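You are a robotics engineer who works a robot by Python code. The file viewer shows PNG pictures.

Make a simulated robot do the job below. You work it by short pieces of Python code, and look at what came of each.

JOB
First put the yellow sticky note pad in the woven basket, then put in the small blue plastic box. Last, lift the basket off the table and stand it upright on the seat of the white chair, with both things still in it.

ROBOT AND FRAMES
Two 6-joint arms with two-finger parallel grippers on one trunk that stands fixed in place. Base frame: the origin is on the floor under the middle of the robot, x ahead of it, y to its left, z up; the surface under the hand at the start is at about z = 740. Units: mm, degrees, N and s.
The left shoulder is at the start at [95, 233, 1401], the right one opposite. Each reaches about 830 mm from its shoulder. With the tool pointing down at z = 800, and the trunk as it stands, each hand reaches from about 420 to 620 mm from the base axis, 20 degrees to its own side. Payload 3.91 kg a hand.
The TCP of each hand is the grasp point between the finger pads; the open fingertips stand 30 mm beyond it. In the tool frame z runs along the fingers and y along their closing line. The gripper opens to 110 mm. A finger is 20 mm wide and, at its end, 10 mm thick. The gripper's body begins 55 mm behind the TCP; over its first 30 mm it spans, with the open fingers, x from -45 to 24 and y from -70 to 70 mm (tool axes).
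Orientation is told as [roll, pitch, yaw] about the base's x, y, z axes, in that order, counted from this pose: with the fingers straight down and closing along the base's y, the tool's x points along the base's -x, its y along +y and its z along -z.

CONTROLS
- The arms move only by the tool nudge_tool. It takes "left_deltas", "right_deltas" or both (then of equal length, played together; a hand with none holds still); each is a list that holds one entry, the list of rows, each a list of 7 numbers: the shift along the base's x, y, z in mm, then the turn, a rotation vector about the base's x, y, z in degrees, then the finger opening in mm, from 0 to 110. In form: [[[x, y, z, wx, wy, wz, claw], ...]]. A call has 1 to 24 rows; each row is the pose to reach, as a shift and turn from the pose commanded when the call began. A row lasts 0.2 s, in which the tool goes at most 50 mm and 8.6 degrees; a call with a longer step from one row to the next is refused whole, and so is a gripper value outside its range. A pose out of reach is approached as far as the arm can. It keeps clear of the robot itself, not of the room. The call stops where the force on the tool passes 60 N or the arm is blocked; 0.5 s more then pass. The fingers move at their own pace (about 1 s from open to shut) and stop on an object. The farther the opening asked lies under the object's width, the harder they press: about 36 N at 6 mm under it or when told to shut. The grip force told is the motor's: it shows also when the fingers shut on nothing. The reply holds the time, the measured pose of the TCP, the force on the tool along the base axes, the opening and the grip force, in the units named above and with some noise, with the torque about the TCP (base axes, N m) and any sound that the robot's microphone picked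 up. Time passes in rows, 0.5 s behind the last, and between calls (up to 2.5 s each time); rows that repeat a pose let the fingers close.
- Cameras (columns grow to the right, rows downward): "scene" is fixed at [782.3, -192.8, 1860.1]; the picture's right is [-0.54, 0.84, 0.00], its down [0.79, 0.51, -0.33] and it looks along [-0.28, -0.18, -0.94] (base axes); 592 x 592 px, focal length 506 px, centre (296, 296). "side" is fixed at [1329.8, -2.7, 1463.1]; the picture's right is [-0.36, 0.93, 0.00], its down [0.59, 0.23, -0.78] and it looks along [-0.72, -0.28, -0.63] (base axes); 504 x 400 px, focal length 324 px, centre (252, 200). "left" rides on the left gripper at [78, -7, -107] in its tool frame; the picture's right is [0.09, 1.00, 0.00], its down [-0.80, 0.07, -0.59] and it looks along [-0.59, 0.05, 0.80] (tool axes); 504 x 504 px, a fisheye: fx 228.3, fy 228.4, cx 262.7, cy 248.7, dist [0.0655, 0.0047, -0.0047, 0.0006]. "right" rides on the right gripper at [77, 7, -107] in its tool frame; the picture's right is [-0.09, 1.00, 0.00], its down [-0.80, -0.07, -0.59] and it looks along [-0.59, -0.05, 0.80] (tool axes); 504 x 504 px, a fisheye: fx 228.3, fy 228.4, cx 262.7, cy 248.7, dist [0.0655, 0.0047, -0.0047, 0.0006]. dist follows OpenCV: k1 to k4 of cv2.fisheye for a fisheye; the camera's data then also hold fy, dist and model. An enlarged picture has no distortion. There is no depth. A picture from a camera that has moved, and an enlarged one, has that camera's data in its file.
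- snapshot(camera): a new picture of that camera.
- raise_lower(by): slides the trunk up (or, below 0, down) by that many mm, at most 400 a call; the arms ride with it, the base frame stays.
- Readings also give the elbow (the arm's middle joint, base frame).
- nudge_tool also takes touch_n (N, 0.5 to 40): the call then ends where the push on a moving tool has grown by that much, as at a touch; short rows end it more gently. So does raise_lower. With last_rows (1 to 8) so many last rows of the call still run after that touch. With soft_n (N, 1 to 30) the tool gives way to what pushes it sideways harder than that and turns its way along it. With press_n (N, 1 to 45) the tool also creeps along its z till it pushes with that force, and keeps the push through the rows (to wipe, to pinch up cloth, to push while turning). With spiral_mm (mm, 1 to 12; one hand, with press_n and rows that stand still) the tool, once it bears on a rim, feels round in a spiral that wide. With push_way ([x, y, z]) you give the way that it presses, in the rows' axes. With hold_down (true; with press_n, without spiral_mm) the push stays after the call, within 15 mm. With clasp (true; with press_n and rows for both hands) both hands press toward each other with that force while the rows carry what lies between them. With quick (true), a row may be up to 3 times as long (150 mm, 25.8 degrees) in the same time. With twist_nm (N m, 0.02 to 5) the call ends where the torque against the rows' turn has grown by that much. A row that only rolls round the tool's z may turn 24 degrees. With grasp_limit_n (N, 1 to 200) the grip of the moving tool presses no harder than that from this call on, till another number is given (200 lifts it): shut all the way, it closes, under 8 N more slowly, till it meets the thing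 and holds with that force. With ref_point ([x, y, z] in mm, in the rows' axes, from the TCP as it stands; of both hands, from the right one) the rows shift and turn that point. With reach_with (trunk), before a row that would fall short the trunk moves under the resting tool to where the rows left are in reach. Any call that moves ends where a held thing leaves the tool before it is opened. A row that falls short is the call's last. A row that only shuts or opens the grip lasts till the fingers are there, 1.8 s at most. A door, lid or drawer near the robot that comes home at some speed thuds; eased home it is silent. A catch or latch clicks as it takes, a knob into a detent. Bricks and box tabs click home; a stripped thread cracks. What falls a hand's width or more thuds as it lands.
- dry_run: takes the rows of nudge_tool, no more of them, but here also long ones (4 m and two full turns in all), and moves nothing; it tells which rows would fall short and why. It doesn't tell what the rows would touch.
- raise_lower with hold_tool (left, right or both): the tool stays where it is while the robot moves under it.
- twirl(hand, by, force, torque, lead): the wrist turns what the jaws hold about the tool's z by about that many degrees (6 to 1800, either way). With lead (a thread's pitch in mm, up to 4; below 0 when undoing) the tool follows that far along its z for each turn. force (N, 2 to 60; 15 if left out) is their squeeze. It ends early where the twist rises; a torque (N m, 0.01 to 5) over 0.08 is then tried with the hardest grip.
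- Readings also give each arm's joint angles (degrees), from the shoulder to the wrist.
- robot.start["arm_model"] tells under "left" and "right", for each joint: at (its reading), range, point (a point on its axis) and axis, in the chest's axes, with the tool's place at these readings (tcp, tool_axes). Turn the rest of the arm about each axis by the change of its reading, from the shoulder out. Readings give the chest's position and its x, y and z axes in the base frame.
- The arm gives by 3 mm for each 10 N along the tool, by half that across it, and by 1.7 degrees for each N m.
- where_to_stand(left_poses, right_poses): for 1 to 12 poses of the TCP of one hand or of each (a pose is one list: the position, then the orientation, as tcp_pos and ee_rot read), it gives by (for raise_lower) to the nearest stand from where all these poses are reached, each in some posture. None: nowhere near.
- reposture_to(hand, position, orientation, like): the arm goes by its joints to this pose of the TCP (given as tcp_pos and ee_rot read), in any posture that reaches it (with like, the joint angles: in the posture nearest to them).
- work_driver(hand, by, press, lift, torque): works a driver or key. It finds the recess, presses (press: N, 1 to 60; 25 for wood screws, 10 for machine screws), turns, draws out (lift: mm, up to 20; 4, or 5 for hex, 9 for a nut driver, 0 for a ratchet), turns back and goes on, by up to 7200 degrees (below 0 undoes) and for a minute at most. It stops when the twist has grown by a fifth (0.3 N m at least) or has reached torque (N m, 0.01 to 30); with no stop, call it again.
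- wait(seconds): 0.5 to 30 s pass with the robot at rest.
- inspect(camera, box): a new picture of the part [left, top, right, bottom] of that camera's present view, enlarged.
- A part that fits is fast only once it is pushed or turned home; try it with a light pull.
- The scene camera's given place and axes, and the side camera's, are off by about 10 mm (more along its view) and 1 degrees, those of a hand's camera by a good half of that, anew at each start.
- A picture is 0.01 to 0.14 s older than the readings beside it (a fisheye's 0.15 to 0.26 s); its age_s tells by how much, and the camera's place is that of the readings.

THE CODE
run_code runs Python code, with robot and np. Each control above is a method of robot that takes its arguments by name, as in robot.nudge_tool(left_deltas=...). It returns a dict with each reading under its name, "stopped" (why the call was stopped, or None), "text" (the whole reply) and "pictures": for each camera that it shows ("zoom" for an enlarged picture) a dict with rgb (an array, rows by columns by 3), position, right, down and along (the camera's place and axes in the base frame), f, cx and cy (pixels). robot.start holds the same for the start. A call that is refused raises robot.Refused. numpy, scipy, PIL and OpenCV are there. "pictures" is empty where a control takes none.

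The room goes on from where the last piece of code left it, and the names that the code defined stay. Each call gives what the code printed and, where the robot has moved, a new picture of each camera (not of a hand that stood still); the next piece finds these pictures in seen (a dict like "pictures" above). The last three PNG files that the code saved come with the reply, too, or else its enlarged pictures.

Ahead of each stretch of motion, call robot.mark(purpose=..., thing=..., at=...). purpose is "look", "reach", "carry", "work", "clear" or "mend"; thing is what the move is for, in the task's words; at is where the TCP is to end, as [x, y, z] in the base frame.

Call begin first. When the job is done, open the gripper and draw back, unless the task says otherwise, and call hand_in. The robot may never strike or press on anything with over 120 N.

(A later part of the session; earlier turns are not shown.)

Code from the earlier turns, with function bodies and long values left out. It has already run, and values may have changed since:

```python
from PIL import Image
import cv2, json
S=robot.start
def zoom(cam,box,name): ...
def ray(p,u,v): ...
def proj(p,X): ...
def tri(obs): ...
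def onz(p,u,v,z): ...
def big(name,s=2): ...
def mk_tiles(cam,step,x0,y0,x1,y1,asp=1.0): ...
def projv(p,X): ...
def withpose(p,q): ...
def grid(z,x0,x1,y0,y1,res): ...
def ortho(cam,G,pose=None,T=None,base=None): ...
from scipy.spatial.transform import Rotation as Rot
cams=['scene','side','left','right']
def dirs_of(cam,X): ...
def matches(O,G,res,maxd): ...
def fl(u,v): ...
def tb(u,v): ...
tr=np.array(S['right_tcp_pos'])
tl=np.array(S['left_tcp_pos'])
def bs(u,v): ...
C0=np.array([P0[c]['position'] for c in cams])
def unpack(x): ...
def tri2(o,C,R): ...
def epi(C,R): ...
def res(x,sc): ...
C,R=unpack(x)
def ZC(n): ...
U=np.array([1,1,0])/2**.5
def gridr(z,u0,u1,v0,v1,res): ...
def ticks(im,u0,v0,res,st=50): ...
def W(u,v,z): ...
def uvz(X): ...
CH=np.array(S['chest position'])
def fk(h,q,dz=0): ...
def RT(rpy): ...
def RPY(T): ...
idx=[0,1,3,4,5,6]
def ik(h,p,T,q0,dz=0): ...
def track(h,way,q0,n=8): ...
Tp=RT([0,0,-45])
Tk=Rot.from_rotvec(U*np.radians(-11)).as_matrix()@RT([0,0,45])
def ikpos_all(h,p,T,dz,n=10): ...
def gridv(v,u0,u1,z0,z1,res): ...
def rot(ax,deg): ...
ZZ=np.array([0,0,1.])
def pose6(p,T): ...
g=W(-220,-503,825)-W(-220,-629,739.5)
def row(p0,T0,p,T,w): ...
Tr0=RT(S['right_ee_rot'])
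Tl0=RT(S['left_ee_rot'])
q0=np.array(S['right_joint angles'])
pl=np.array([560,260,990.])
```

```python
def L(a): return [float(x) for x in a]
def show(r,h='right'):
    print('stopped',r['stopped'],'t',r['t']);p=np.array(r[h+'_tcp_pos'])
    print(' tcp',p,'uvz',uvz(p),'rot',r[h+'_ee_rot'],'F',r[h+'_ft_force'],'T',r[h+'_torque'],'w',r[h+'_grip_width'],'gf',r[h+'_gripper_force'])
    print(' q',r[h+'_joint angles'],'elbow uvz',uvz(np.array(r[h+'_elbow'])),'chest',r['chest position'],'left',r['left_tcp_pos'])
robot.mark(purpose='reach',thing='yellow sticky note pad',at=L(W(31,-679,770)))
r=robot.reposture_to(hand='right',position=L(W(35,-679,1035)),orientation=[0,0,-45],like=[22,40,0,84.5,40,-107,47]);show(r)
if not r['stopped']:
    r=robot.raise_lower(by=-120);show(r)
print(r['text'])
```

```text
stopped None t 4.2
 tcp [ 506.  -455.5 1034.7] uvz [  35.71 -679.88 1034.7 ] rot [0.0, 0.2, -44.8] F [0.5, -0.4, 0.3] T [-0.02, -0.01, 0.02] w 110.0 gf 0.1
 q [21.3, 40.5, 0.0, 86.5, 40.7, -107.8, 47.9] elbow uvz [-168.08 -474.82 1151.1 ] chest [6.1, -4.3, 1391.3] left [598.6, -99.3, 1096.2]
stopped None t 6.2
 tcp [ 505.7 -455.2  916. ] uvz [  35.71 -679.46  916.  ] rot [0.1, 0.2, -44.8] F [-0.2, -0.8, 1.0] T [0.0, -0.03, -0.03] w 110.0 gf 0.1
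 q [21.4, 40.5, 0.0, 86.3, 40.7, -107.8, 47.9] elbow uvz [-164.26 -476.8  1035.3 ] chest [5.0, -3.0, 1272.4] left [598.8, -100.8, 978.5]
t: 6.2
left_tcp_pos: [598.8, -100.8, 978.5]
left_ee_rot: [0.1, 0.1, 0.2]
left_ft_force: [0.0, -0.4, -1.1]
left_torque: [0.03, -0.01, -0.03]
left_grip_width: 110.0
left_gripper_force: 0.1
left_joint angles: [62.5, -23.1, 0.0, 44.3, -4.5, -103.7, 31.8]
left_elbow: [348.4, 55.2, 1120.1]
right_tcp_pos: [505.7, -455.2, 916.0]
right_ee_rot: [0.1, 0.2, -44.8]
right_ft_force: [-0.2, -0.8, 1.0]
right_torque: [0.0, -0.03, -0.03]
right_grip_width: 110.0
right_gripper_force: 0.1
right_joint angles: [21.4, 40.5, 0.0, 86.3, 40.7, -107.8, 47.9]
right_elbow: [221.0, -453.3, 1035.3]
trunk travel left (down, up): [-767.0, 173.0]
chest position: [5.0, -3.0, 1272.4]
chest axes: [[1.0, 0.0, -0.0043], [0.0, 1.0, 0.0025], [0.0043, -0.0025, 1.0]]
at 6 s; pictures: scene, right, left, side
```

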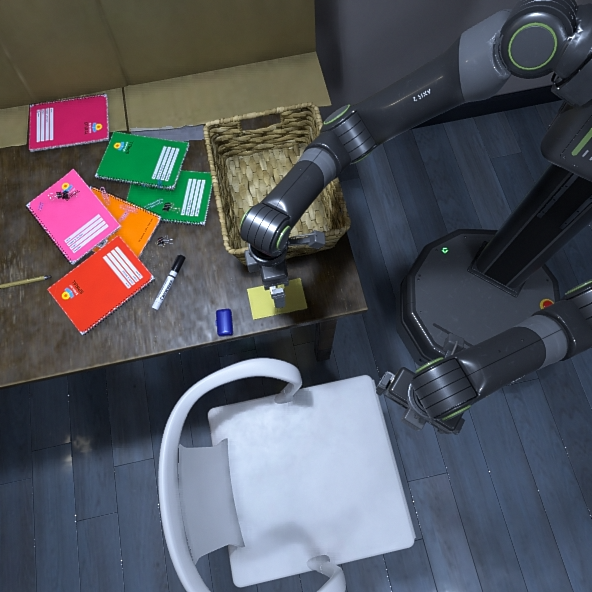

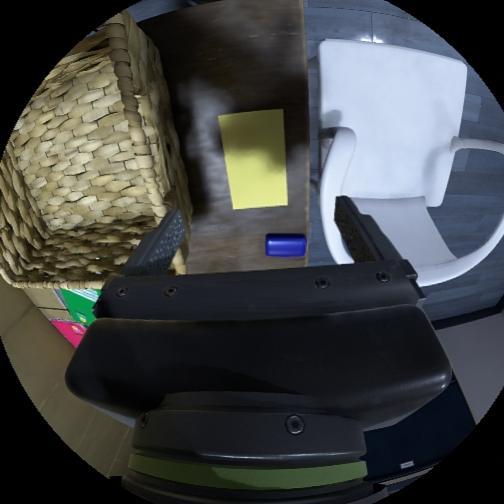

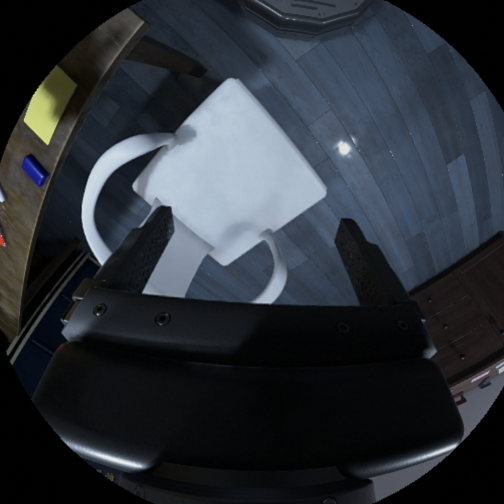

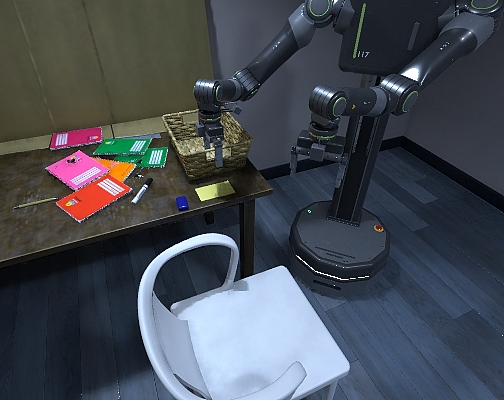

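```python
ir=cams.index('right')
dC=Tr0.T@(C[ir]-C0[ir]); dR=Tr0.T@R[ir]@Tr0
def hc(p,r):
    T=RT(r['right_ee_rot']);Rr=T@dR@T.T
    return withpose(p,dict(position=p['position']+T@dC,right=Rr@p['right'],down=Rr@p['down'],along=Rr@p['along']))
p=hc(zoom('right',[190,95,320,225],'r_p2'),r)
im=p['rgb'].astype(int);m=((im[...,1]-im[...,2]>25)&(im[...,1]>70)&(im[...,1]>=im[...,0]-6)).astype(np.uint8)
cs=max(cv2.findContours(m,cv2.RETR_EXTERNAL,cv2.CHAIN_APPROX_NONE)[0],key=cv2.contourArea)[:,0]
Qp=np.array([uvz(onz(p,u+.5,v+.5,743)) for u,v in cs]);print(cv2.minAreaRect(Qp[:,:2].astype('f')))
zoom('left',[15,55,115,195],'l_p2');zoom('side',[175,70,275,205],'sd_p2')
```

```text
r_p2 {'position': array([ 453.4, -396.7, 1023.8]), 'right': array([0.76, 0.64, 0.  ]), 'down': array([ 0.52, -0.62,  0.59]), 'along': array([ 0.38, -0.45, -0.81]), 'f': 732.6, 'cx': 282.1, 'cy': 580.0, 'age_s': 0.172, 'rgb': (504, 504, 3)}
((31.117626190185547, -679.0336303710938), (76.38092803955078, 127.28876495361328), 0.16933761537075043)
l_p2 {'position': array([ 522.5, -107.8, 1083.8]), 'right': array([-0.09,  1.  ,  0.  ]), 'down': array([0.8 , 0.07, 0.59]), 'along': array([ 0.59,  0.06, -0.81]), 'f': 268.8, 'cx': 576.3, 'cy': 576.3, 'age_s': 0.164, 'rgb': (504, 504, 3)}
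sd_p2 {'position': array([1329.8,   -2.7, 1463.1]), 'right': array([-0.36,  0.93,  0.  ]), 'down': array([ 0.59,  0.23, -0.78]), 'along': array([-0.72, -0.28, -0.63]), 'f': 959.4, 'cx': 332.0, 'cy': 385.2, 'age_s': 0.015, 'rgb': (400, 504, 3)}
at 6 s; pictures: r_p2.png, l_p2.png, sd_p2.png
```

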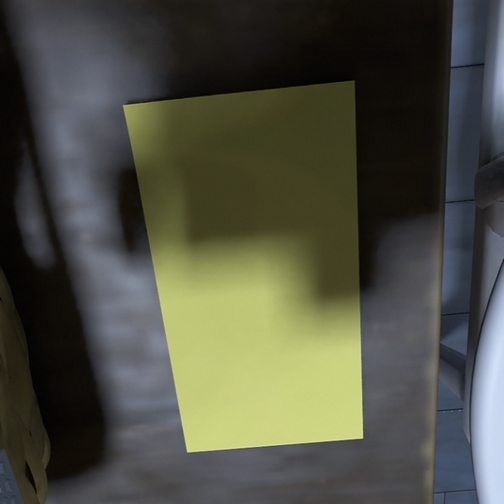

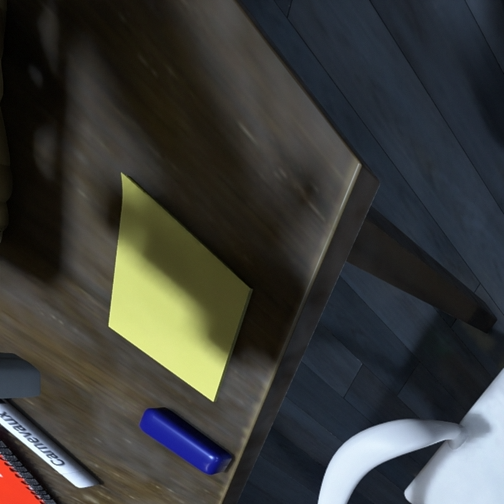

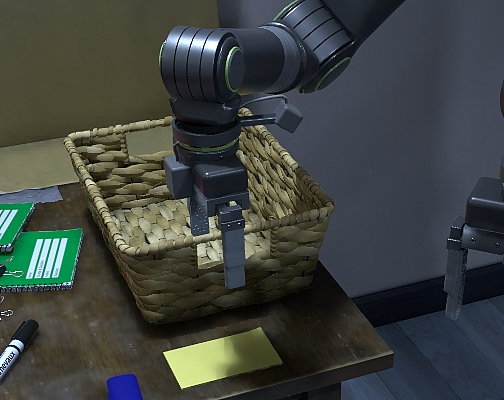

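```python
from scipy.ndimage import gaussian_filter1d
def cur(r,h='right'): return np.array(r[h+'_tcp_pos']),RT(r[h+'_ee_rot'])
def path(p0,T0,w0,way,n=None,vmax=42,rmax=7,blend=15):
    K=np.array([[0,0,0,0,0,0,w0]]+[row(p0,T0,*a) for a in way],float)
    d=np.maximum(np.maximum(np.linalg.norm(np.diff(K[:,:3],axis=0),axis=1),np.linalg.norm(np.diff(K[:,3:6],axis=0),axis=1)*vmax/rmax),1e-3)
    s=np.r_[0,np.cumsum(d)];N=int(s[-1])+2;ss=np.linspace(0,s[-1],N)
    D=np.stack([np.interp(ss,s,K[:,i]) for i in range(7)],1)
    if len(way)>1 and blend:
        E=np.vstack([2*D[0]-D[:0:-1],D,2*D[-1]-D[-2::-1]]);D[:,:6]=gaussian_filter1d(E,blend,axis=0)[N-1:2*N-1,:6]
    n=n or max(2,int(np.ceil(s[-1]/vmax))+2)
    v=np.minimum(1,np.minimum(np.arange(1,n+1),np.arange(n,0,-1))/3.);t=np.cumsum(v)/v.sum()*s[-1]
    return [L(np.round([np.interp(a,ss,D[:,i]) for i in range(7)],2)) for a in t]
p0,T0=cur(r)
rows=path(p0,T0,92,[(W(31.1,-679,776),Tp,92)],n=7)
r=robot.nudge_tool(right_deltas=[rows]);show(r)
if not r['stopped']:
    p0,T0=cur(r);d=W(31.1,-679,0)-p0
    r=robot.nudge_tool(right_deltas=[[[float(d[0]),float(d[1]),-1.25*i,0,0,0,92] for i in range(1,11)]],touch_n=2.5);show(r)
zoom('side',[180,150,260,214],'sd_p3');
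```

```text
stopped None t 7.9
 tcp [ 501.5 -458.4  775.6] uvz [  30.48 -678.75  775.6 ] rot [-0.2, 0.0, -44.9] F [-0.3, 0.0, 1.0] T [0.01, 0.02, -0.03] w 92.1 gf 0.0
 q [18.6, 31.0, 0.0, 66.9, 29.9, -87.8, 37.7] elbow uvz [-139.16 -440.1   991.8 ] chest [5.2, -2.9, 1272.4] left [597.9, -100.0, 977.7]
stopped stopped in row 6 (right hand): the force on the tool changed by as much as was asked; the commanded pose now lies on the row's line, as far along as the tool got t 9.7
 tcp [ 502.4 -457.3  771.5] uvz [  31.89 -678.61  771.5 ] rot [-0.1, -0.1, -44.9] F [0.1, -0.4, 0.5] T [0.01, 0.0, 0.01] w 92.1 gf 0.1
 q [18.7, 30.7, 0.0, 65.8, 29.6, -86.9, 37.4] elbow uvz [-138.45 -436.57  994.4 ] chest [5.1, -3.0, 1272.4] left [598.0, -100.1, 977.6]
sd_p3 {'position': array([1329.8,   -2.7, 1463.1]), 'right': array([-0.36,  0.93,  0.  ]), 'down': array([ 0.59,  0.23, -0.78]), 'along': array([-0.72, -0.28, -0.63]), 'f': 2023.7, 'cx': 452.0, 'cy': 312.5, 'age_s': 0.042, 'rgb': (400, 504, 3)}
at 10 s; pictures: scene, right, side, sd_p3.png
```

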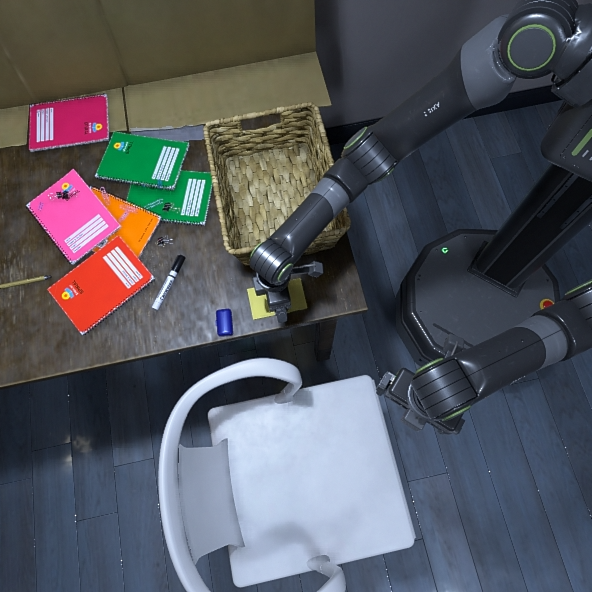

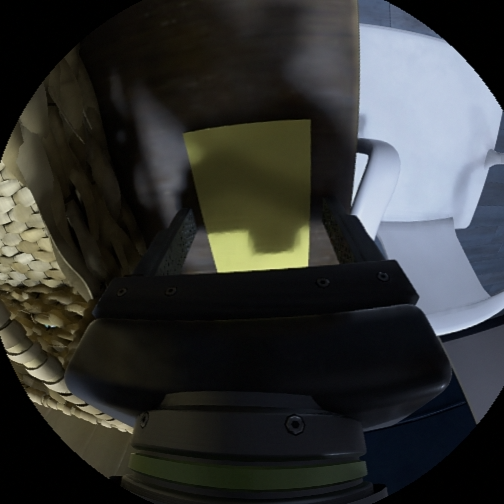

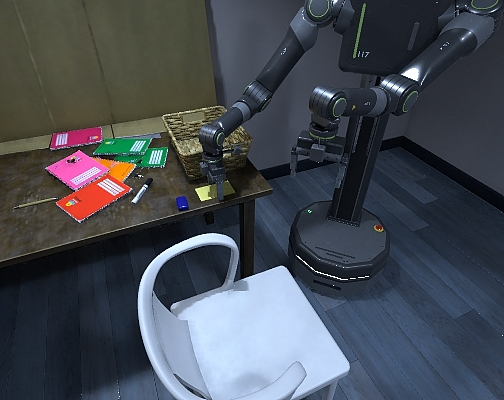

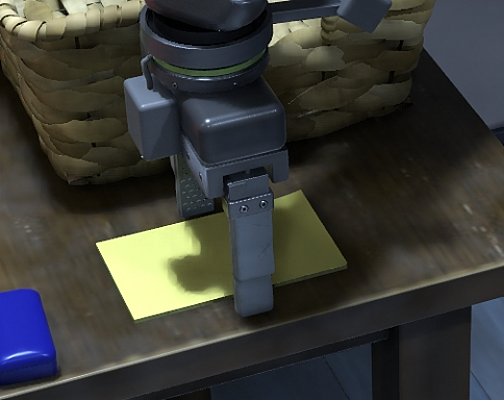

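```python
r=robot.nudge_tool(right_deltas=[[[0,0,-1.3,0,0,0,86],[0,0,-1.3,0,0,0,66]]],grasp_limit_n=12);show(r)
zoom('right',[170,150,340,280],'r_p4');
```

```text
stopped None t 11.5
 tcp [ 502.1 -457.1  771.5] uvz [  31.82 -678.26  771.5 ] rot [0.0, 0.0, -45.2] F [0.8, 1.9, 3.6] T [-0.03, 0.0, -0.01] w 76.0 gf 11.1
 q [18.8, 30.7, 0.0, 65.6, 29.7, -86.9, 37.4] elbow uvz [-139.09 -441.45  997.6 ] chest [4.8, -2.6, 1270.6] left [597.9, -99.6, 977.7]
r_p4 {'position': array([ 450.6, -399.2,  877.6]), 'right': array([0.77, 0.64, 0.  ]), 'down': array([ 0.52, -0.62,  0.59]), 'along': array([ 0.38, -0.46, -0.8 ]), 'f': 617.0, 'cx': 276.5, 'cy': 354.7, 'age_s': 0.177, 'rgb': (504, 504, 3)}
at 12 s; pictures: scene, right, side, r_p4.png
```

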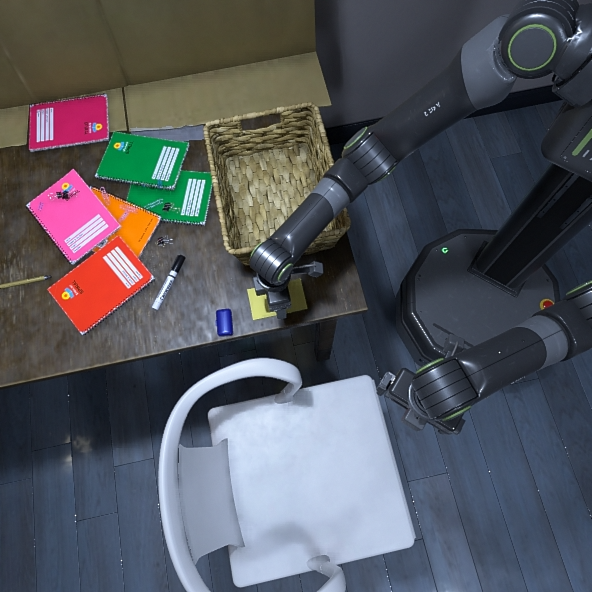

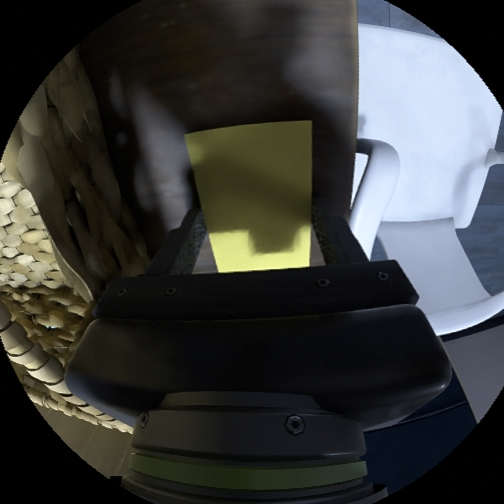

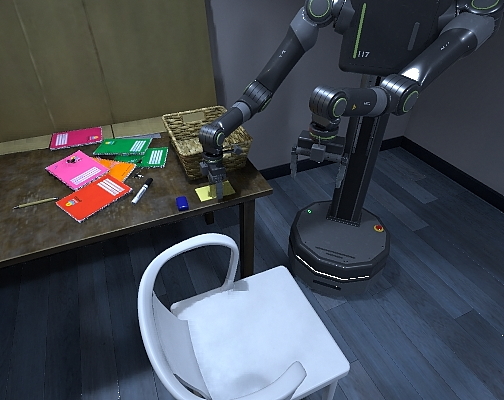

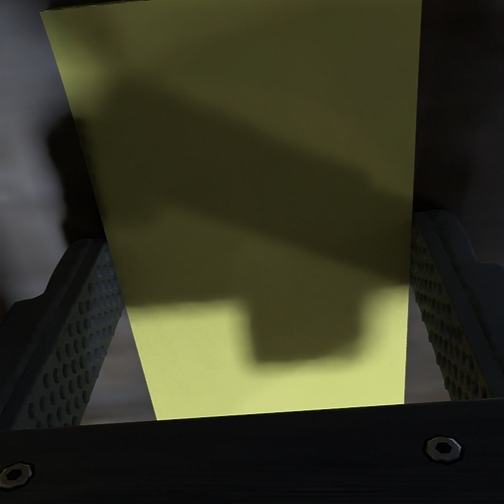

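```python
p0,T0=cur(r)
way=[(W(35,-679,930),Tp,66),(W(-245,-637,930),Tp,66),(W(-245,-637,788),Tp,66)]
rows=path(p0,T0,66,way,n=24,blend=18)
print(np.array([uvz(p0+np.array(a[:3])) for a in rows]).round())
d=robot.dry_run(right_deltas=[rows])['text'];print(d)
if d.startswith('every row'):
    robot.mark(purpose='carry',thing='yellow sticky note pad',at=L(W(-245,-637,778)))
    r=robot.nudge_tool(right_deltas=[rows]);show(r)
```

```text
[[  32. -678.  780.]
 [  32. -678.  798.]
 [  33. -679.  825.]
 [  33. -679.  851.]
 [  34. -679.  878.]
 [  34. -679.  904.]
 [  27. -678.  923.]
 [   8. -675.  929.]
 [ -18. -671.  930.]
 [ -44. -667.  930.]
 [ -71. -663.  930.]
 [ -97. -659.  930.]
 [-123. -655.  930.]
 [-149. -651.  930.]
 [-176. -647.  930.]
 [-202. -643.  930.]
 [-226. -640.  928.]
 [-242. -638.  917.]
 [-245. -637.  894.]
 [-245. -637.  868.]
 [-245. -637.  841.]
 [-245. -637.  815.]
 [-245. -637.  797.]
 [-245. -637.  788.]]
every row is in reach
stopped None t 16.8
 tcp [ 277.1 -622.9  785.5] uvz [-244.52 -636.4   785.5 ] rot [0.0, 0.0, -45.2] F [-0.2, -0.5, -1.8] T [-0.01, -0.01, 0.05] w 76.0 gf 11.1
 q [-16.7, 58.7, 0.0, 77.8, 62.9, -67.8, 29.6] elbow uvz [-360.98 -392.37 1095.4 ] chest [4.3, -2.7, 1271.0] left [597.8, -99.8, 977.6]
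at 17 s; pictures: scene, right, side
```

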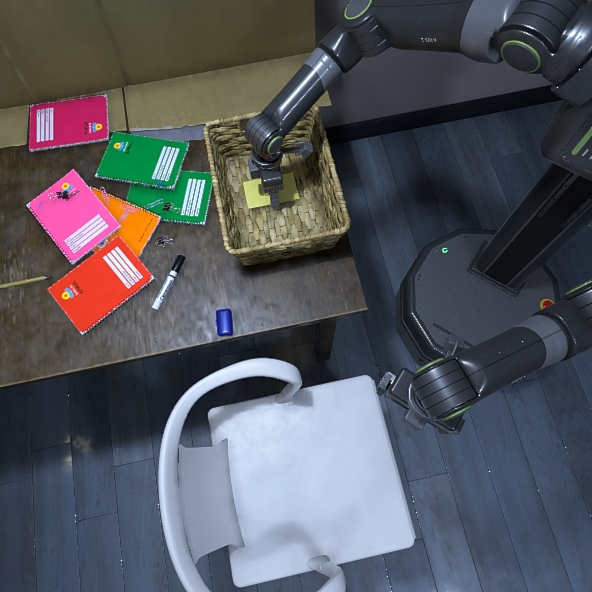

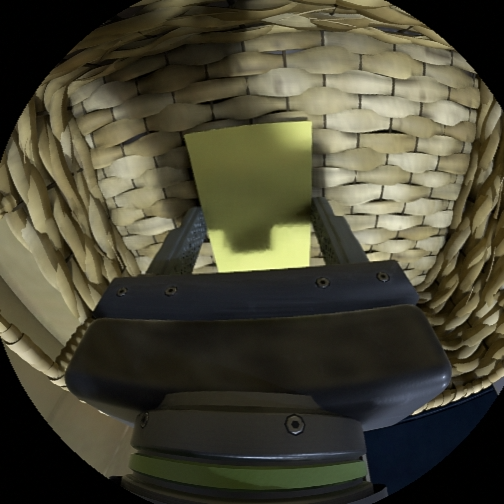

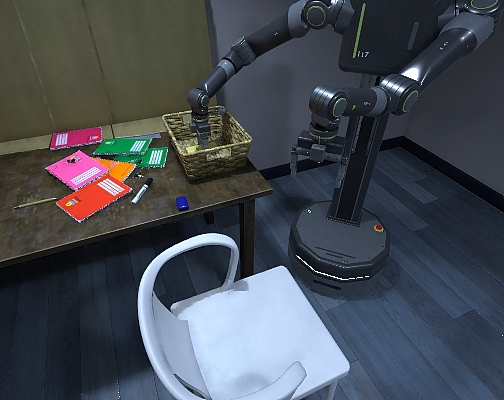

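```python
r=robot.nudge_tool(right_deltas=[[[0,0,-2.0*i,0,0,0,66] for i in range(1,8)]],touch_n=2.5);show(r)
Tbx=rot(ZZ,-4.5)@rot(U,-22)@Tp
pbx=W(64,-806.3,752)-24*Tbx[:,2]
p0,T0=cur(r)
pre=pbx-Tbx[:,2]*25+[0,0,35]
way=[(W(-245,-637,930),Tp,88),(W(55,-765,930),Tbx,88),(pre,Tbx,88)]
rows=path(p0,T0,88,way,n=19,blend=20)
print(np.array([uvz(p0+np.array(a[:3])) for a in rows]).round())
d=robot.dry_run(right_deltas=[rows+[row(p0,T0,pbx,Tbx,88)]])['text'];print(d)
if r['stopped'] and d.startswith('every row'):
    robot.mark(purpose='clear',thing='yellow sticky note pad',at=L(p0))
    r=robot.nudge_tool(right_deltas=[[[0,0,0,0,0,0,88]]]);show(r)
    robot.mark(purpose='reach',thing='small blue plastic box',at=L(pbx))
    r=robot.nudge_tool(right_deltas=[rows]);show(r)
```

```text
stopped stopped in row 5 (right hand): the force on the tool changed by as much as was asked; the commanded pose now lies on the row's line, as far along as the tool got t 18.3
 tcp [ 277.9 -624.   779.3] uvz [-244.73 -637.74  779.3 ] rot [0.0, 0.0, -45.2] F [0.5, -0.4, 0.5] T [-0.02, 0.07, 0.02] w 76.0 gf 10.8
 q [-16.0, 57.9, 0.0, 76.7, 62.2, -67.7, 28.9] elbow uvz [-359.   -392.23 1086.8 ] chest [4.1, -2.6, 1271.0] left [597.7, -100.1, 977.6]
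[[-245. -638.  791.]
 [-245. -638.  813.]
 [-245. -637.  847.]
 [-245. -637.  881.]
 [-243. -638.  913.]
 [-226. -645.  928.]
 [-196. -658.  930.]
 [-165. -671.  930.]
 [-134. -685.  930.]
 [-102. -698.  930.]
 [ -71. -711.  930.]
 [ -40. -725.  930.]
 [  -9. -738.  930.]
 [  22. -751.  930.]
 [  48. -763.  923.]
 [  58. -772.  898.]
 [  62. -780.  865.]
 [  64. -785.  843.]
 [  65. -788.  832.]]
every row is in reach
stopped None t 19.2
 tcp [ 276.7 -625.5  779.5] uvz [-246.64 -637.95  779.5 ] rot [0.0, 0.1, -45.2] F [0.0, 0.0, 0.6] T [0.01, -0.01, -0.01] w 87.8 gf 0.1
 q [-16.1, 57.9, 0.0, 76.7, 62.4, -67.7, 28.7] elbow uvz [-359.   -392.23 1086.8 ] chest [4.2, -2.7, 1271.0] left [597.8, -100.0, 977.5]
stopped None t 23.3
 tcp [ 601.7 -510.7  833.7] uvz [  64.35 -786.59  833.7 ] rot [0.0, -22.0, -49.2] F [0.1, -0.9, 0.9] T [0.01, 0.0, 0.0] w 87.8 gf 0.0
 q [28.4, 31.2, 0.0, 60.0, 14.0, -74.8, 42.8] elbow uvz [ -97.58 -471.92 1022.4 ] chest [6.9, -3.3, 1270.1] left [598.1, -100.0, 977.6]
at 23 s; pictures: scene, right, side
```

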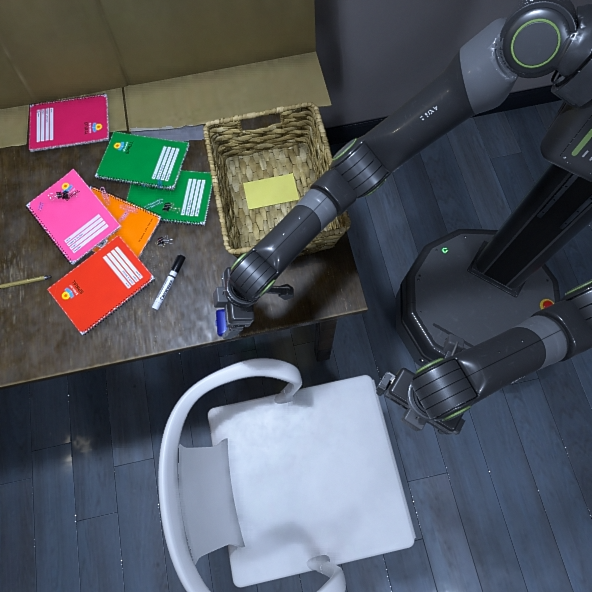

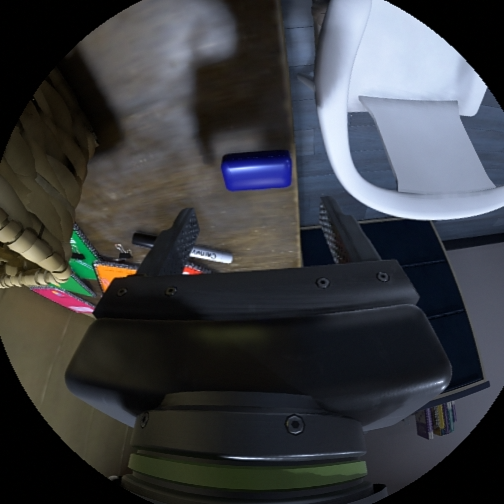

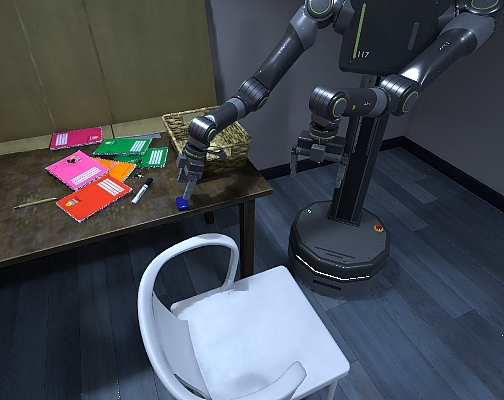

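```python
p=hc(zoom('right',[200,120,315,225],'r_bx'),r)
G=gridr(755,10,120,-860,-750,.2);uv,_=projv(p,G)
im=cv2.remap(p['rgb'],(uv[...,0]-.5).astype('f'),(uv[...,1]-.5).astype('f'),cv2.INTER_LINEAR)
Image.fromarray(ticks(im,10,-860,.2,10)).save('bx.png')
```

```text
r_bx {'position': array([ 533.6, -422.1,  903.1]), 'right': array([0.81, 0.59, 0.03]), 'down': array([ 0.29, -0.44,  0.85]), 'along': array([ 0.52, -0.68, -0.52]), 'f': 896.6, 'cx': 275.4, 'cy': 581.2, 'age_s': 0.194, 'rgb': (504, 504, 3)}
at 23 s; pictures: r_bx.png, bx.png
```

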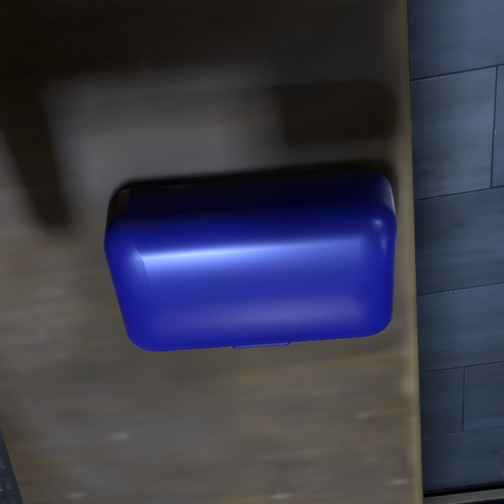

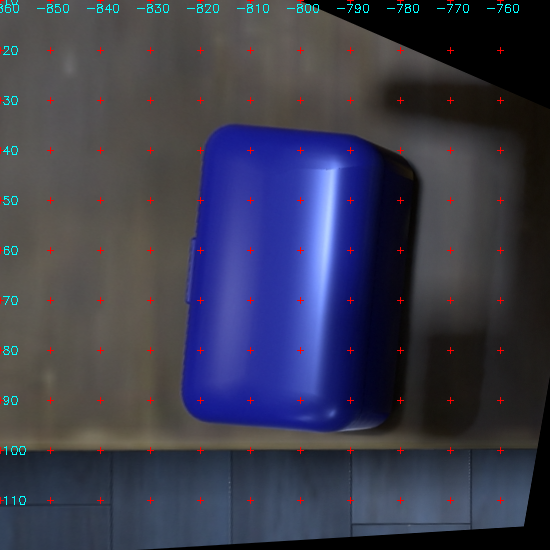

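```python
pbx=W(65,-805,752)-24*Tbx[:,2]
p0,T0=cur(r)
rows=path(p0,T0,84,[(pbx,Tbx,80)],n=5)
r=robot.nudge_tool(right_deltas=[rows+[rows[-1][:6]+[50]]],grasp_limit_n=12);show(r)
```

```text
stopped None t 26.6
 tcp [ 609.4 -518.2  771.7] uvz [  64.49 -797.33  771.7 ] rot [-0.3, -22.0, -49.4] F [-1.0, -0.4, -0.1] T [0.01, 0.0, 0.02] w 61.5 gf 10.7
 q [32.6, 28.3, 0.0, 41.6, 11.9, -60.9, 40.6] elbow uvz [ -69.93 -476.8  1027.  ] chest [6.8, -3.2, 1270.1] left [598.1, -100.0, 977.6]
at 27 s; pictures: scene, right, side
```

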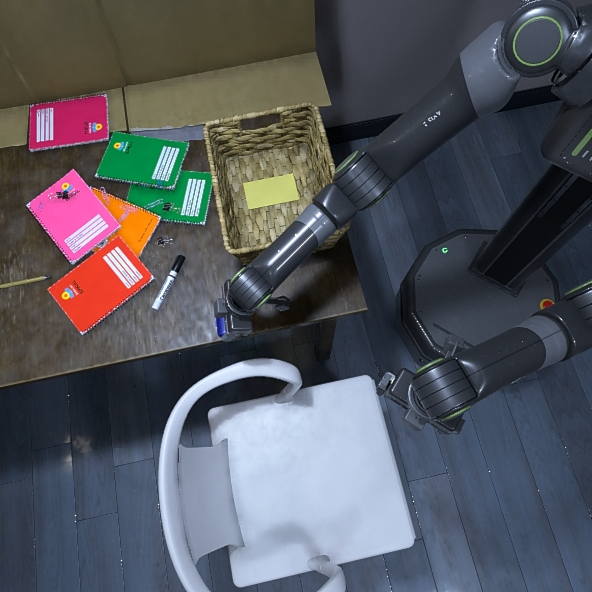

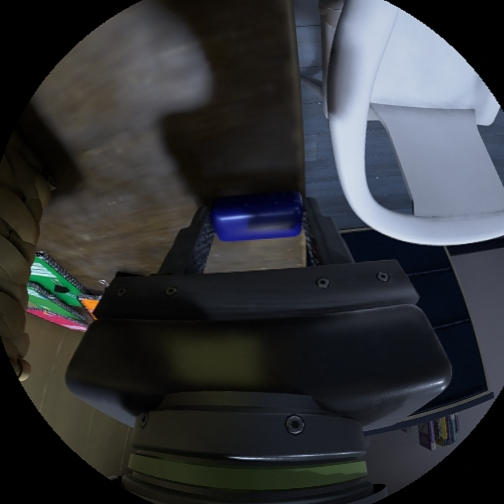

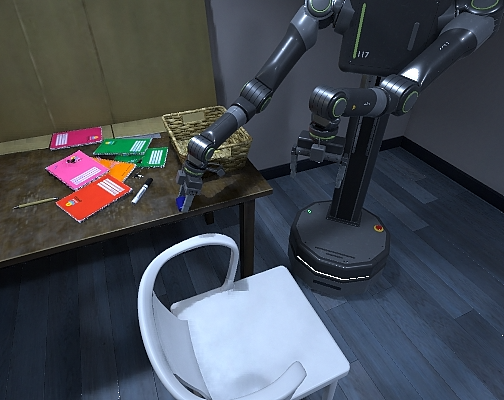

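```python
p0,T0=cur(r)
way=[(W(60,-780,930),Tbx,50),(W(-150,-680,930),Tbx,50),(W(-150,-680,790),Tbx,50)]
rows=path(p0,T0,50,way,n=21,blend=18)
print(np.array([uvz(p0+np.array(a[:3])) for a in rows]).round())
d=robot.dry_run(right_deltas=[rows])['text'];print(d)
if d.startswith('every row'):
    robot.mark(purpose='carry',thing='small blue plastic box',at=L(W(-150,-680,780)))
    r=robot.nudge_tool(right_deltas=[rows]);show(r)
    if not r['stopped']:
        r=robot.nudge_tool(right_deltas=[[[0,0,-2.0*i,0,0,0,50] for i in range(1,9)]],touch_n=2.5);show(r)
```

```text
[[  64. -796.  781.]
 [  64. -794.  800.]
 [  63. -791.  827.]
 [  62. -788.  855.]
 [  61. -785.  883.]
 [  59. -782.  910.]
 [  49. -775.  926.]
 [  27. -764.  930.]
 [   2. -752.  930.]
 [ -24. -740.  930.]
 [ -49. -728.  930.]
 [ -74. -716.  930.]
 [ -99. -704.  930.]
 [-124. -692.  930.]
 [-144. -683.  923.]
 [-150. -680.  902.]
 [-150. -680.  874.]
 [-150. -680.  846.]
 [-150. -680.  818.]
 [-150. -680.  799.]
 [-150. -680.  790.]]
every row is in reach
stopped None t 31.3
 tcp [ 375.5 -586.   789.6] uvz [-148.85 -679.88  789.6 ] rot [-0.3, -22.0, -49.4] F [0.3, -0.7, -0.1] T [-0.02, -0.05, 0.0] w 61.5 gf 10.4
 q [-10.1, 48.0, 0.0, 88.1, 31.0, -64.2, 51.1] elbow uvz [-315.51 -383.96 1039.8 ] chest [4.2, -3.9, 1270.7] left [597.8, -99.9, 977.6]
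stopped stopped in row 7 (right hand): the force on the tool changed by as much as was asked; the commanded pose now lies on the row's line, as far along as the tool got t 33.1
 tcp [ 374.9 -585.6  781.5] uvz [-148.99 -679.18  781.5 ] rot [-0.2, -22.0, -49.4] F [0.0, -0.1, 1.0] T [-0.04, -0.01, 0.02] w 61.5 gf 10.2
 q [-9.6, 46.7, 0.0, 86.5, 30.0, -63.3, 50.2] elbow uvz [-311.83 -379.57 1032.3 ] chest [4.2, -3.8, 1270.7] left [597.9, -99.9, 977.7]
at 33 s; pictures: scene, right, side
```

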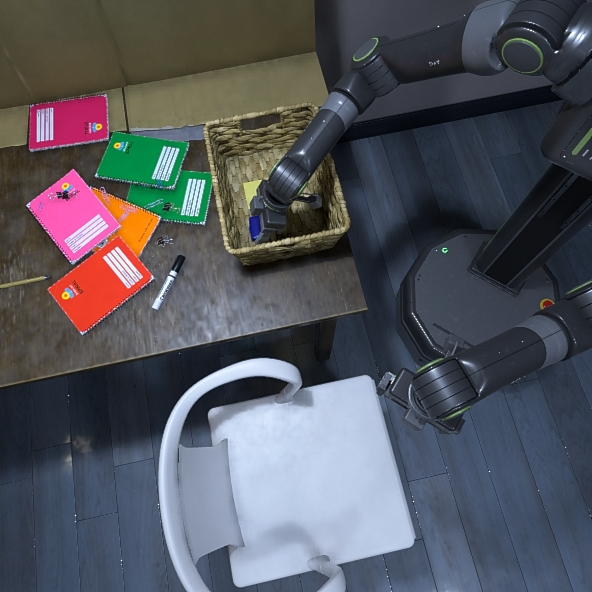

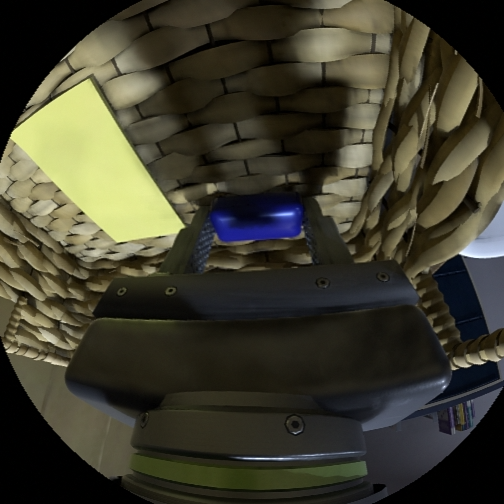

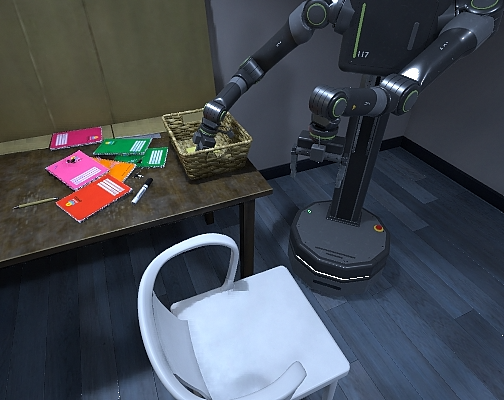

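```python
Tk=rot(U,-10)@RT([0,0,45])
pk=W(-218,-501.5,829)
p0,T0=cur(r);q0=r['right_joint angles'];dz=r['chest position'][2]-CH[2]
def slerp(A,B,s): return Rot.from_rotvec(Rot.from_matrix(B@A.T).as_rotvec()*s).as_matrix()@A
way=[(W(-152,-668,890),Tbx,76),(W(-180,-545,915),Tk,60),(W(-200,-487,912),Tk,60),(W(-214,-494,872),Tk,60)]
track('right',[(p0,T0,dz,'')]+[(a,b,dz,str(i)) for i,(a,b,c) in enumerate(way)]+[(pk,Tk,dz,'rim'),(pk+[0,0,45],Tk,dz,'lift'),(W(100,-500,885),Tk,dz,'mid'),(W(421,-500,880),Tk,dz,'over')],q0)
rows=path(p0,T0,76,way,n=24,blend=12)
pL,TL=cur(r,'left')
rowsL=path(pL,TL,110,[(np.array([560,260,870.]),TL,110)],n=24)
for a in rows:
    T=Rot.from_rotvec(np.radians(a[3:6])).as_matrix()@T0;p=p0+a[:3]
    print(uvz(p).round(),RPY(T).round(),'cam',uvz(p+T@[85,7,-110]).round(),'tips',uvz(p+T@[0,a[6]/2,30]).round(),uvz(p+T@[0,-a[6]/2,30]).round())
print(robot.dry_run(right_deltas=[rows],left_deltas=[rowsL])['text'])
ext=[row(p0,T0,a,b,60) for a,b,c in way]+[row(p0,T0,a,Tk,60) for a in(pk,pk+[0,0,45],W(100,-500,885),W(421,-500,880))]
print(robot.dry_run(right_deltas=[ext],left_deltas=[[rowsL[-1]]*len(ext)])['text'])
```

```text
0        err 0.0 q [-15.  64.   0. 103.  42. -70.  63.] elbow uvz [-364. -412. 1121.] wrist [-146. -597. 1066.]
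1        err 0.0 q [-41.  87.   0. 122.  56. -54. -11.] elbow uvz [-400. -421. 1269.] wrist [-180. -512. 1102.]
2        err 0.0 q [-57.  95.   0. 130.  40. -44.   9.] elbow uvz [-388. -431. 1319.] wrist [-200. -454. 1099.]
3        err 0.0 q [-48.  76.   0. 123.  44. -54. -13.] elbow uvz [-430. -365. 1229.] wrist [-214. -461. 1059.]
rim      err 0.0 q [-42.  62.   0. 116.  42. -59. -26.] elbow uvz [-428. -325. 1158.] wrist [-218. -469. 1016.]
lift     err 0.0 q [-49.  78.   0. 122.  45. -51. -13.] elbow uvz [-427. -373. 1239.] wrist [-218. -469. 1061.]
mid      err 5.5 q [   7.    8.    0.  116.    1. -115.  -43.] elbow uvz [ -98. -303.  930.] wrist [  98. -466. 1068.]
over     err 2.2 q [ 52. -11.   0.  44. -11. -90. -26.] elbow uvz [ 158. -344. 1067.] wrist [ 421. -467. 1067.]
[-149. -678.  793.] [ -0. -22. -49.] cam [-133. -559.  863.] tips [-112. -692.  765.] [-188. -686.  766.]
[-150. -676.  817.] [ -0. -22. -49.] cam [-133. -556.  887.] tips [-113. -690.  789.] [-189. -684.  789.]
[-151. -672.  852.] [ -0. -22. -49.] cam [-134. -553.  922.] tips [-114. -686.  824.] [-190. -680.  825.]
[-152. -668.  884.] [ -0. -22. -49.] cam [-137. -549.  954.] tips [-115. -682.  856.] [-191. -676.  856.]
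[-154. -661.  891.] [ -2. -21. -44.] cam [-147. -541.  963.] tips [-117. -671.  863.] [-192. -672.  864.]
[-155. -653.  893.] [ -3. -21. -37.] cam [-158. -534.  965.] tips [-119. -660.  863.] [-192. -668.  867.]
[-157. -645.  895.] [ -5. -20. -31.] cam [-170. -528.  969.] tips [-121. -648.  864.] [-193. -664.  869.]
[-159. -638.  896.] [ -6. -19. -25.] cam [-181. -523.  972.] tips [-124. -637.  864.] [-193. -659.  871.]
[-161. -630.  898.] [ -7. -17. -19.] cam [-192. -519.  976.] tips [-128. -625.  865.] [-192. -654.  874.]
[-162. -622.  899.] [ -8. -16. -13.] cam [-202. -516.  979.] tips [-132. -614.  866.] [-192. -649.  876.]
[-164. -615.  901.] [ -9. -15.  -7.] cam [-212. -513.  983.] tips [-136. -604.  867.] [-191. -643.  878.]
[-166. -607.  902.] [-10. -13.  -1.] cam [-221. -512.  987.] tips [-140. -593.  868.] [-190. -638.  879.]
[-168. -599.  904.] [-11. -12.   5.] cam [-230. -511.  992.] tips [-144. -583.  869.] [-189. -632.  881.]
[-169. -592.  906.] [-11. -10.  10.] cam [-238. -511.  996.] tips [-149. -573.  870.] [-188. -625.  883.]
[-171. -584.  907.] [-11.  -8.  16.] cam [-245. -511. 1000.] tips [-154. -564.  872.] [-186. -619.  884.]
[-173. -576.  909.] [-11.  -7.  22.] cam [-251. -512. 1005.] tips [-159. -554.  873.] [-185. -612.  886.]
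[-175. -569.  910.] [-11.  -5.  28.] cam [-256. -513. 1009.] tips [-164. -546.  875.] [-184. -604.  887.]
[-176. -561.  912.] [-11.  -3.  33.] cam [-260. -515. 1013.] tips [-169. -537.  876.] [-182. -597.  888.]
[-178. -553.  913.] [-11.  -2.  39.] cam [-263. -517. 1018.] tips [-175. -529.  878.] [-181. -589.  889.]
[-181. -543.  915.] [-10.  -0.  44.] cam [-266. -515. 1021.] tips [-180. -519.  880.] [-181. -578.  890.]
[-191. -514.  913.] [-10.  -0.  45.] cam [-276. -488. 1020.] tips [-191. -489.  879.] [-191. -548.  889.]
[-202. -490.  903.] [-10.  -0.  45.] cam [-287. -464. 1011.] tips [-202. -466.  869.] [-202. -525.  879.]
[-210. -492.  883.] [-10.  -0.  45.] cam [-295. -466.  990.] tips [-210. -468.  848.] [-210. -527.  859.]
[-214. -494.  872.] [-10.  -0.  45.] cam [-299. -468.  979.] tips [-214. -470.  837.] [-214. -529.  848.]
every row is in reach
right hand would fall short: row 7, 8 (row 7: joint 5 at its end (1 is at the shoulder); short by 46.0 mm and 0.0 degrees; no clear posture reaches the last pose from here; with reach_with the robot looks for a place from which the rows are in reach)
at 33 s; pictures: scene, side
```

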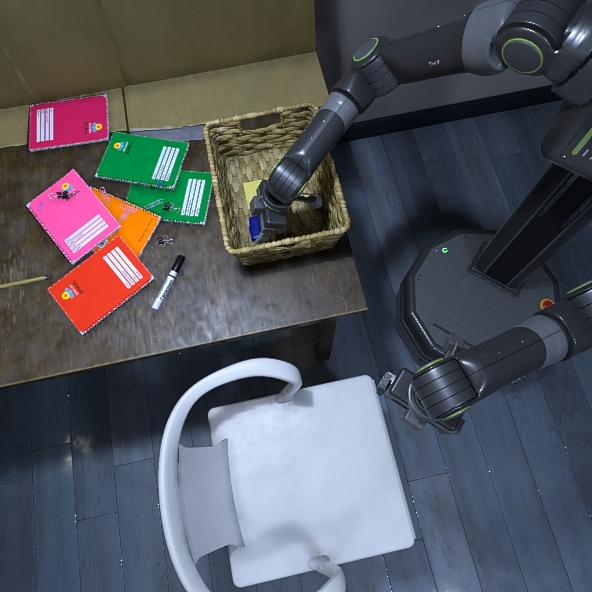

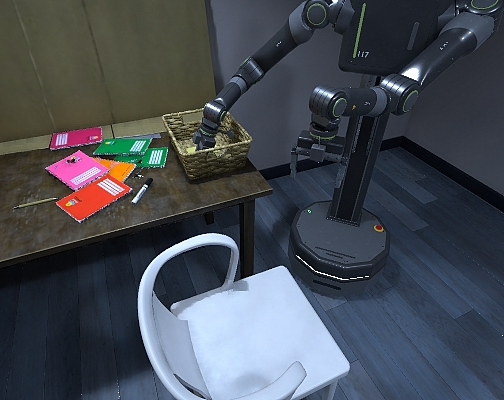

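```python
way=[(W(-151,-670,880),Tbx,76),(W(-175,-530,921),Tk,60),(W(-195,-486,918),Tk,60),(W(-214,-494,872),Tk,60)]
rows=path(p0,T0,76,way,n=24,blend=12)
for a in rows[2:5]+rows[-7:]:
    T=Rot.from_rotvec(np.radians(a[3:6])).as_matrix()@T0;p=p0+a[:3]
    print(uvz(p).round(),RPY(T).round(),'cam',uvz(p+T@[85,7,-110]).round(),'tips',uvz(p+T@[0,a[6]/2,30]).round())
print(robot.dry_run(right_deltas=[rows],left_deltas=[rowsL])['text'])
cw=[pk,W(-100,-505,829),W(0,-510,829),W(100,-515,829),W(200,-515,829),W(300,-515,829),W(421,-510,829)]
track('right',[(p0,T0,dz,'')]+[(a,b,dz,str(i)) for i,(a,b,c) in enumerate(way)]+[(a,Tk,dz,'c') for a in cw],q0)
ext=[row(p0,T0,a,b,60) for a,b,c in way]+[row(p0,T0,a,Tk,60) for a in cw]
print(robot.dry_run(right_deltas=[ext],left_deltas=[[rowsL[-1]]*len(ext)])['text'])
```

```text
[-150. -673.  851.] [ -0. -22. -49.] cam [-134. -554.  921.] tips [-113. -687.  823.]
[-151. -668.  878.] [ -0. -22. -48.] cam [-137. -549.  948.] tips [-114. -681.  850.]
[-153. -660.  883.] [ -2. -21. -42.] cam [-148. -541.  954.] tips [-116. -670.  854.]
[-172. -549.  916.] [-11.  -3.  33.] cam [-255. -502. 1017.] tips [-165. -525.  880.]
[-173. -540.  918.] [-11.  -2.  38.] cam [-258. -503. 1022.] tips [-169. -516.  883.]
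[-176. -530.  920.] [-10.  -0.  44.] cam [-261. -502. 1027.] tips [-175. -506.  885.]
[-187. -504.  919.] [-10.  -0.  45.] cam [-272. -478. 1026.] tips [-187. -480.  884.]
[-201. -489.  903.] [-10.  -0.  45.] cam [-286. -463. 1010.] tips [-201. -465.  869.]
[-210. -492.  883.] [-10.  -0.  45.] cam [-295. -466.  990.] tips [-210. -468.  848.]
[-214. -494.  872.] [-10.  -0.  45.] cam [-299. -468.  979.] tips [-214. -470.  837.]
every row is in reach
0        err 0.0 q [-15.  62.   0. 102.  41. -70.  61.] elbow uvz [-359. -409. 1109.] wrist [-145. -599. 1056.]
1        err 0.0 q [-43.  89.   0. 125.  53. -53.  -6.] elbow uvz [-396. -425. 1282.] wrist [-175. -497. 1108.]
2        err 0.0 q [-59. 100.   0. 131.  38. -42.  14.] elbow uvz [-373. -445. 1335.] wrist [-195. -453. 1105.]
3        err 0.0 q [-48.  76.   0. 123.  44. -54. -13.] elbow uvz [-430. -365. 1229.] wrist [-214. -461. 1059.]
c        err 0.0 q [-42.  62.   0. 116.  42. -59. -26.] elbow uvz [-428. -325. 1158.] wrist [-218. -469. 1016.]
c        err 0.0 q [-21.  41.   0. 119.  30. -87. -31.] elbow uvz [-342. -310. 1022.] wrist [-100. -472. 1016.]
c        err 0.0 q [  -7.   23.    0.  116.   16. -101.  -38.] elbow uvz [-222. -302.  949.] wrist [   0. -477. 1016.]
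c        err 0.0 q [   6.    9.    0.  106.    1. -105.  -43.] elbow uvz [-107. -298.  928.] wrist [ 100. -482. 1016.]
c        err 0.0 q [  17.   -1.    0.   92.   -9. -102.  -43.] elbow uvz [ -13. -299.  942.] wrist [ 200. -482. 1016.]
c        err 0.0 q [ 30.  -7.   0.  72. -13. -96. -37.] elbow uvz [  64. -317.  978.] wrist [ 300. -482. 1016.]
c        err 0.0 q [ 56. -10.   0.  27.  -9. -76. -23.] elbow uvz [ 166. -356. 1084.] wrist [ 421. -477. 1016.]
every row is in reach
at 33 s; pictures: scene, side
```

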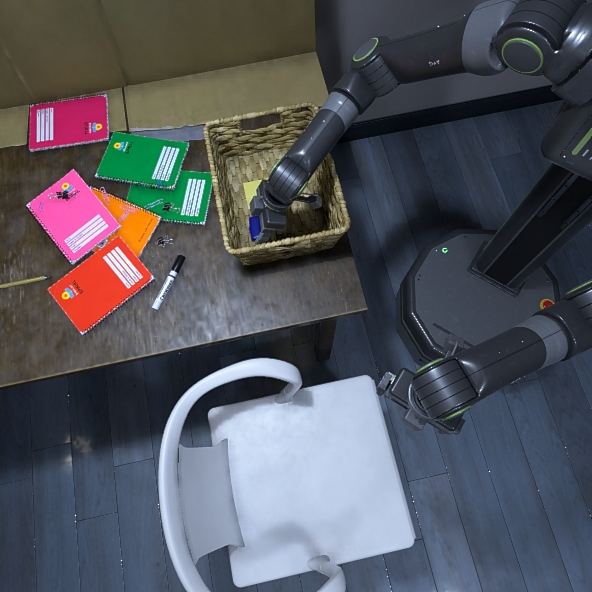

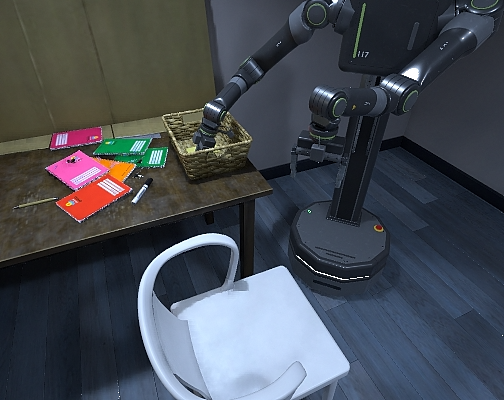

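```python
robot.mark(purpose='clear',thing='small blue plastic box',at=L(p0))
r=robot.nudge_tool(right_deltas=[[[0,0,0,0,0,0,76]]]);show(r)
robot.mark(purpose='reach',thing='woven basket',at=L(pk))
r=robot.nudge_tool(right_deltas=[rows],left_deltas=[rowsL]);show(r)
zoom('side',[150,70,290,190],'sd_k1');zoom('scene',[185,90,375,280],'sc_k1');
```

```text
stopped None t 33.9
 tcp [ 374.1 -585.2  781.9] uvz [-149.27 -678.33  781.9 ] rot [0.3, -22.0, -49.7] F [-0.8, -0.3, 0.5] T [0.03, 0.03, -0.01] w 75.7 gf 0.1
 q [-10.0, 46.9, 0.0, 86.6, 30.5, -62.6, 50.3] elbow uvz [-313.18 -376.11 1033.3 ] chest [4.3, -3.9, 1270.7] left [597.9, -100.0, 977.5]
stopped None t 39.9
 tcp [ 198.2 -500.6  873. ] uvz [-213.83 -494.13  873.  ] rot [-9.9, -0.5, 44.5] F [-0.5, 0.2, -0.3] T [-0.01, -0.03, -0.02] w 61.4 gf 0.1
 q [-49.4, 76.4, 0.0, 123.6, 43.1, -52.1, -11.5] elbow uvz [-428.93 -364.73 1235.9 ] chest [3.0, -2.5, 1269.9] left [560.3, 261.6, 869.6]
sd_k1 {'position': array([1329.8,   -2.7, 1463.1]), 'right': array([-0.36,  0.93,  0.  ]), 'down': array([ 0.59,  0.23, -0.78]), 'along': array([-0.72, -0.28, -0.63]), 'f': 1079.3, 'cx': 358.7, 'cy': 433.3, 'age_s': 0.039, 'rgb': (400, 504, 3)}
sc_k1 {'position': array([ 782.3, -192.8, 1860.1]), 'right': array([-0.54,  0.84,  0.  ]), 'down': array([ 0.79,  0.51, -0.33]), 'along': array([-0.28, -0.18, -0.94]), 'f': 1575.2, 'cx': 345.9, 'cy': 641.9, 'age_s': 0.026, 'rgb': (592, 592, 3)}
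at 40 s; pictures: scene, right, left, side, sd_k1.png, sc_k1.png
```

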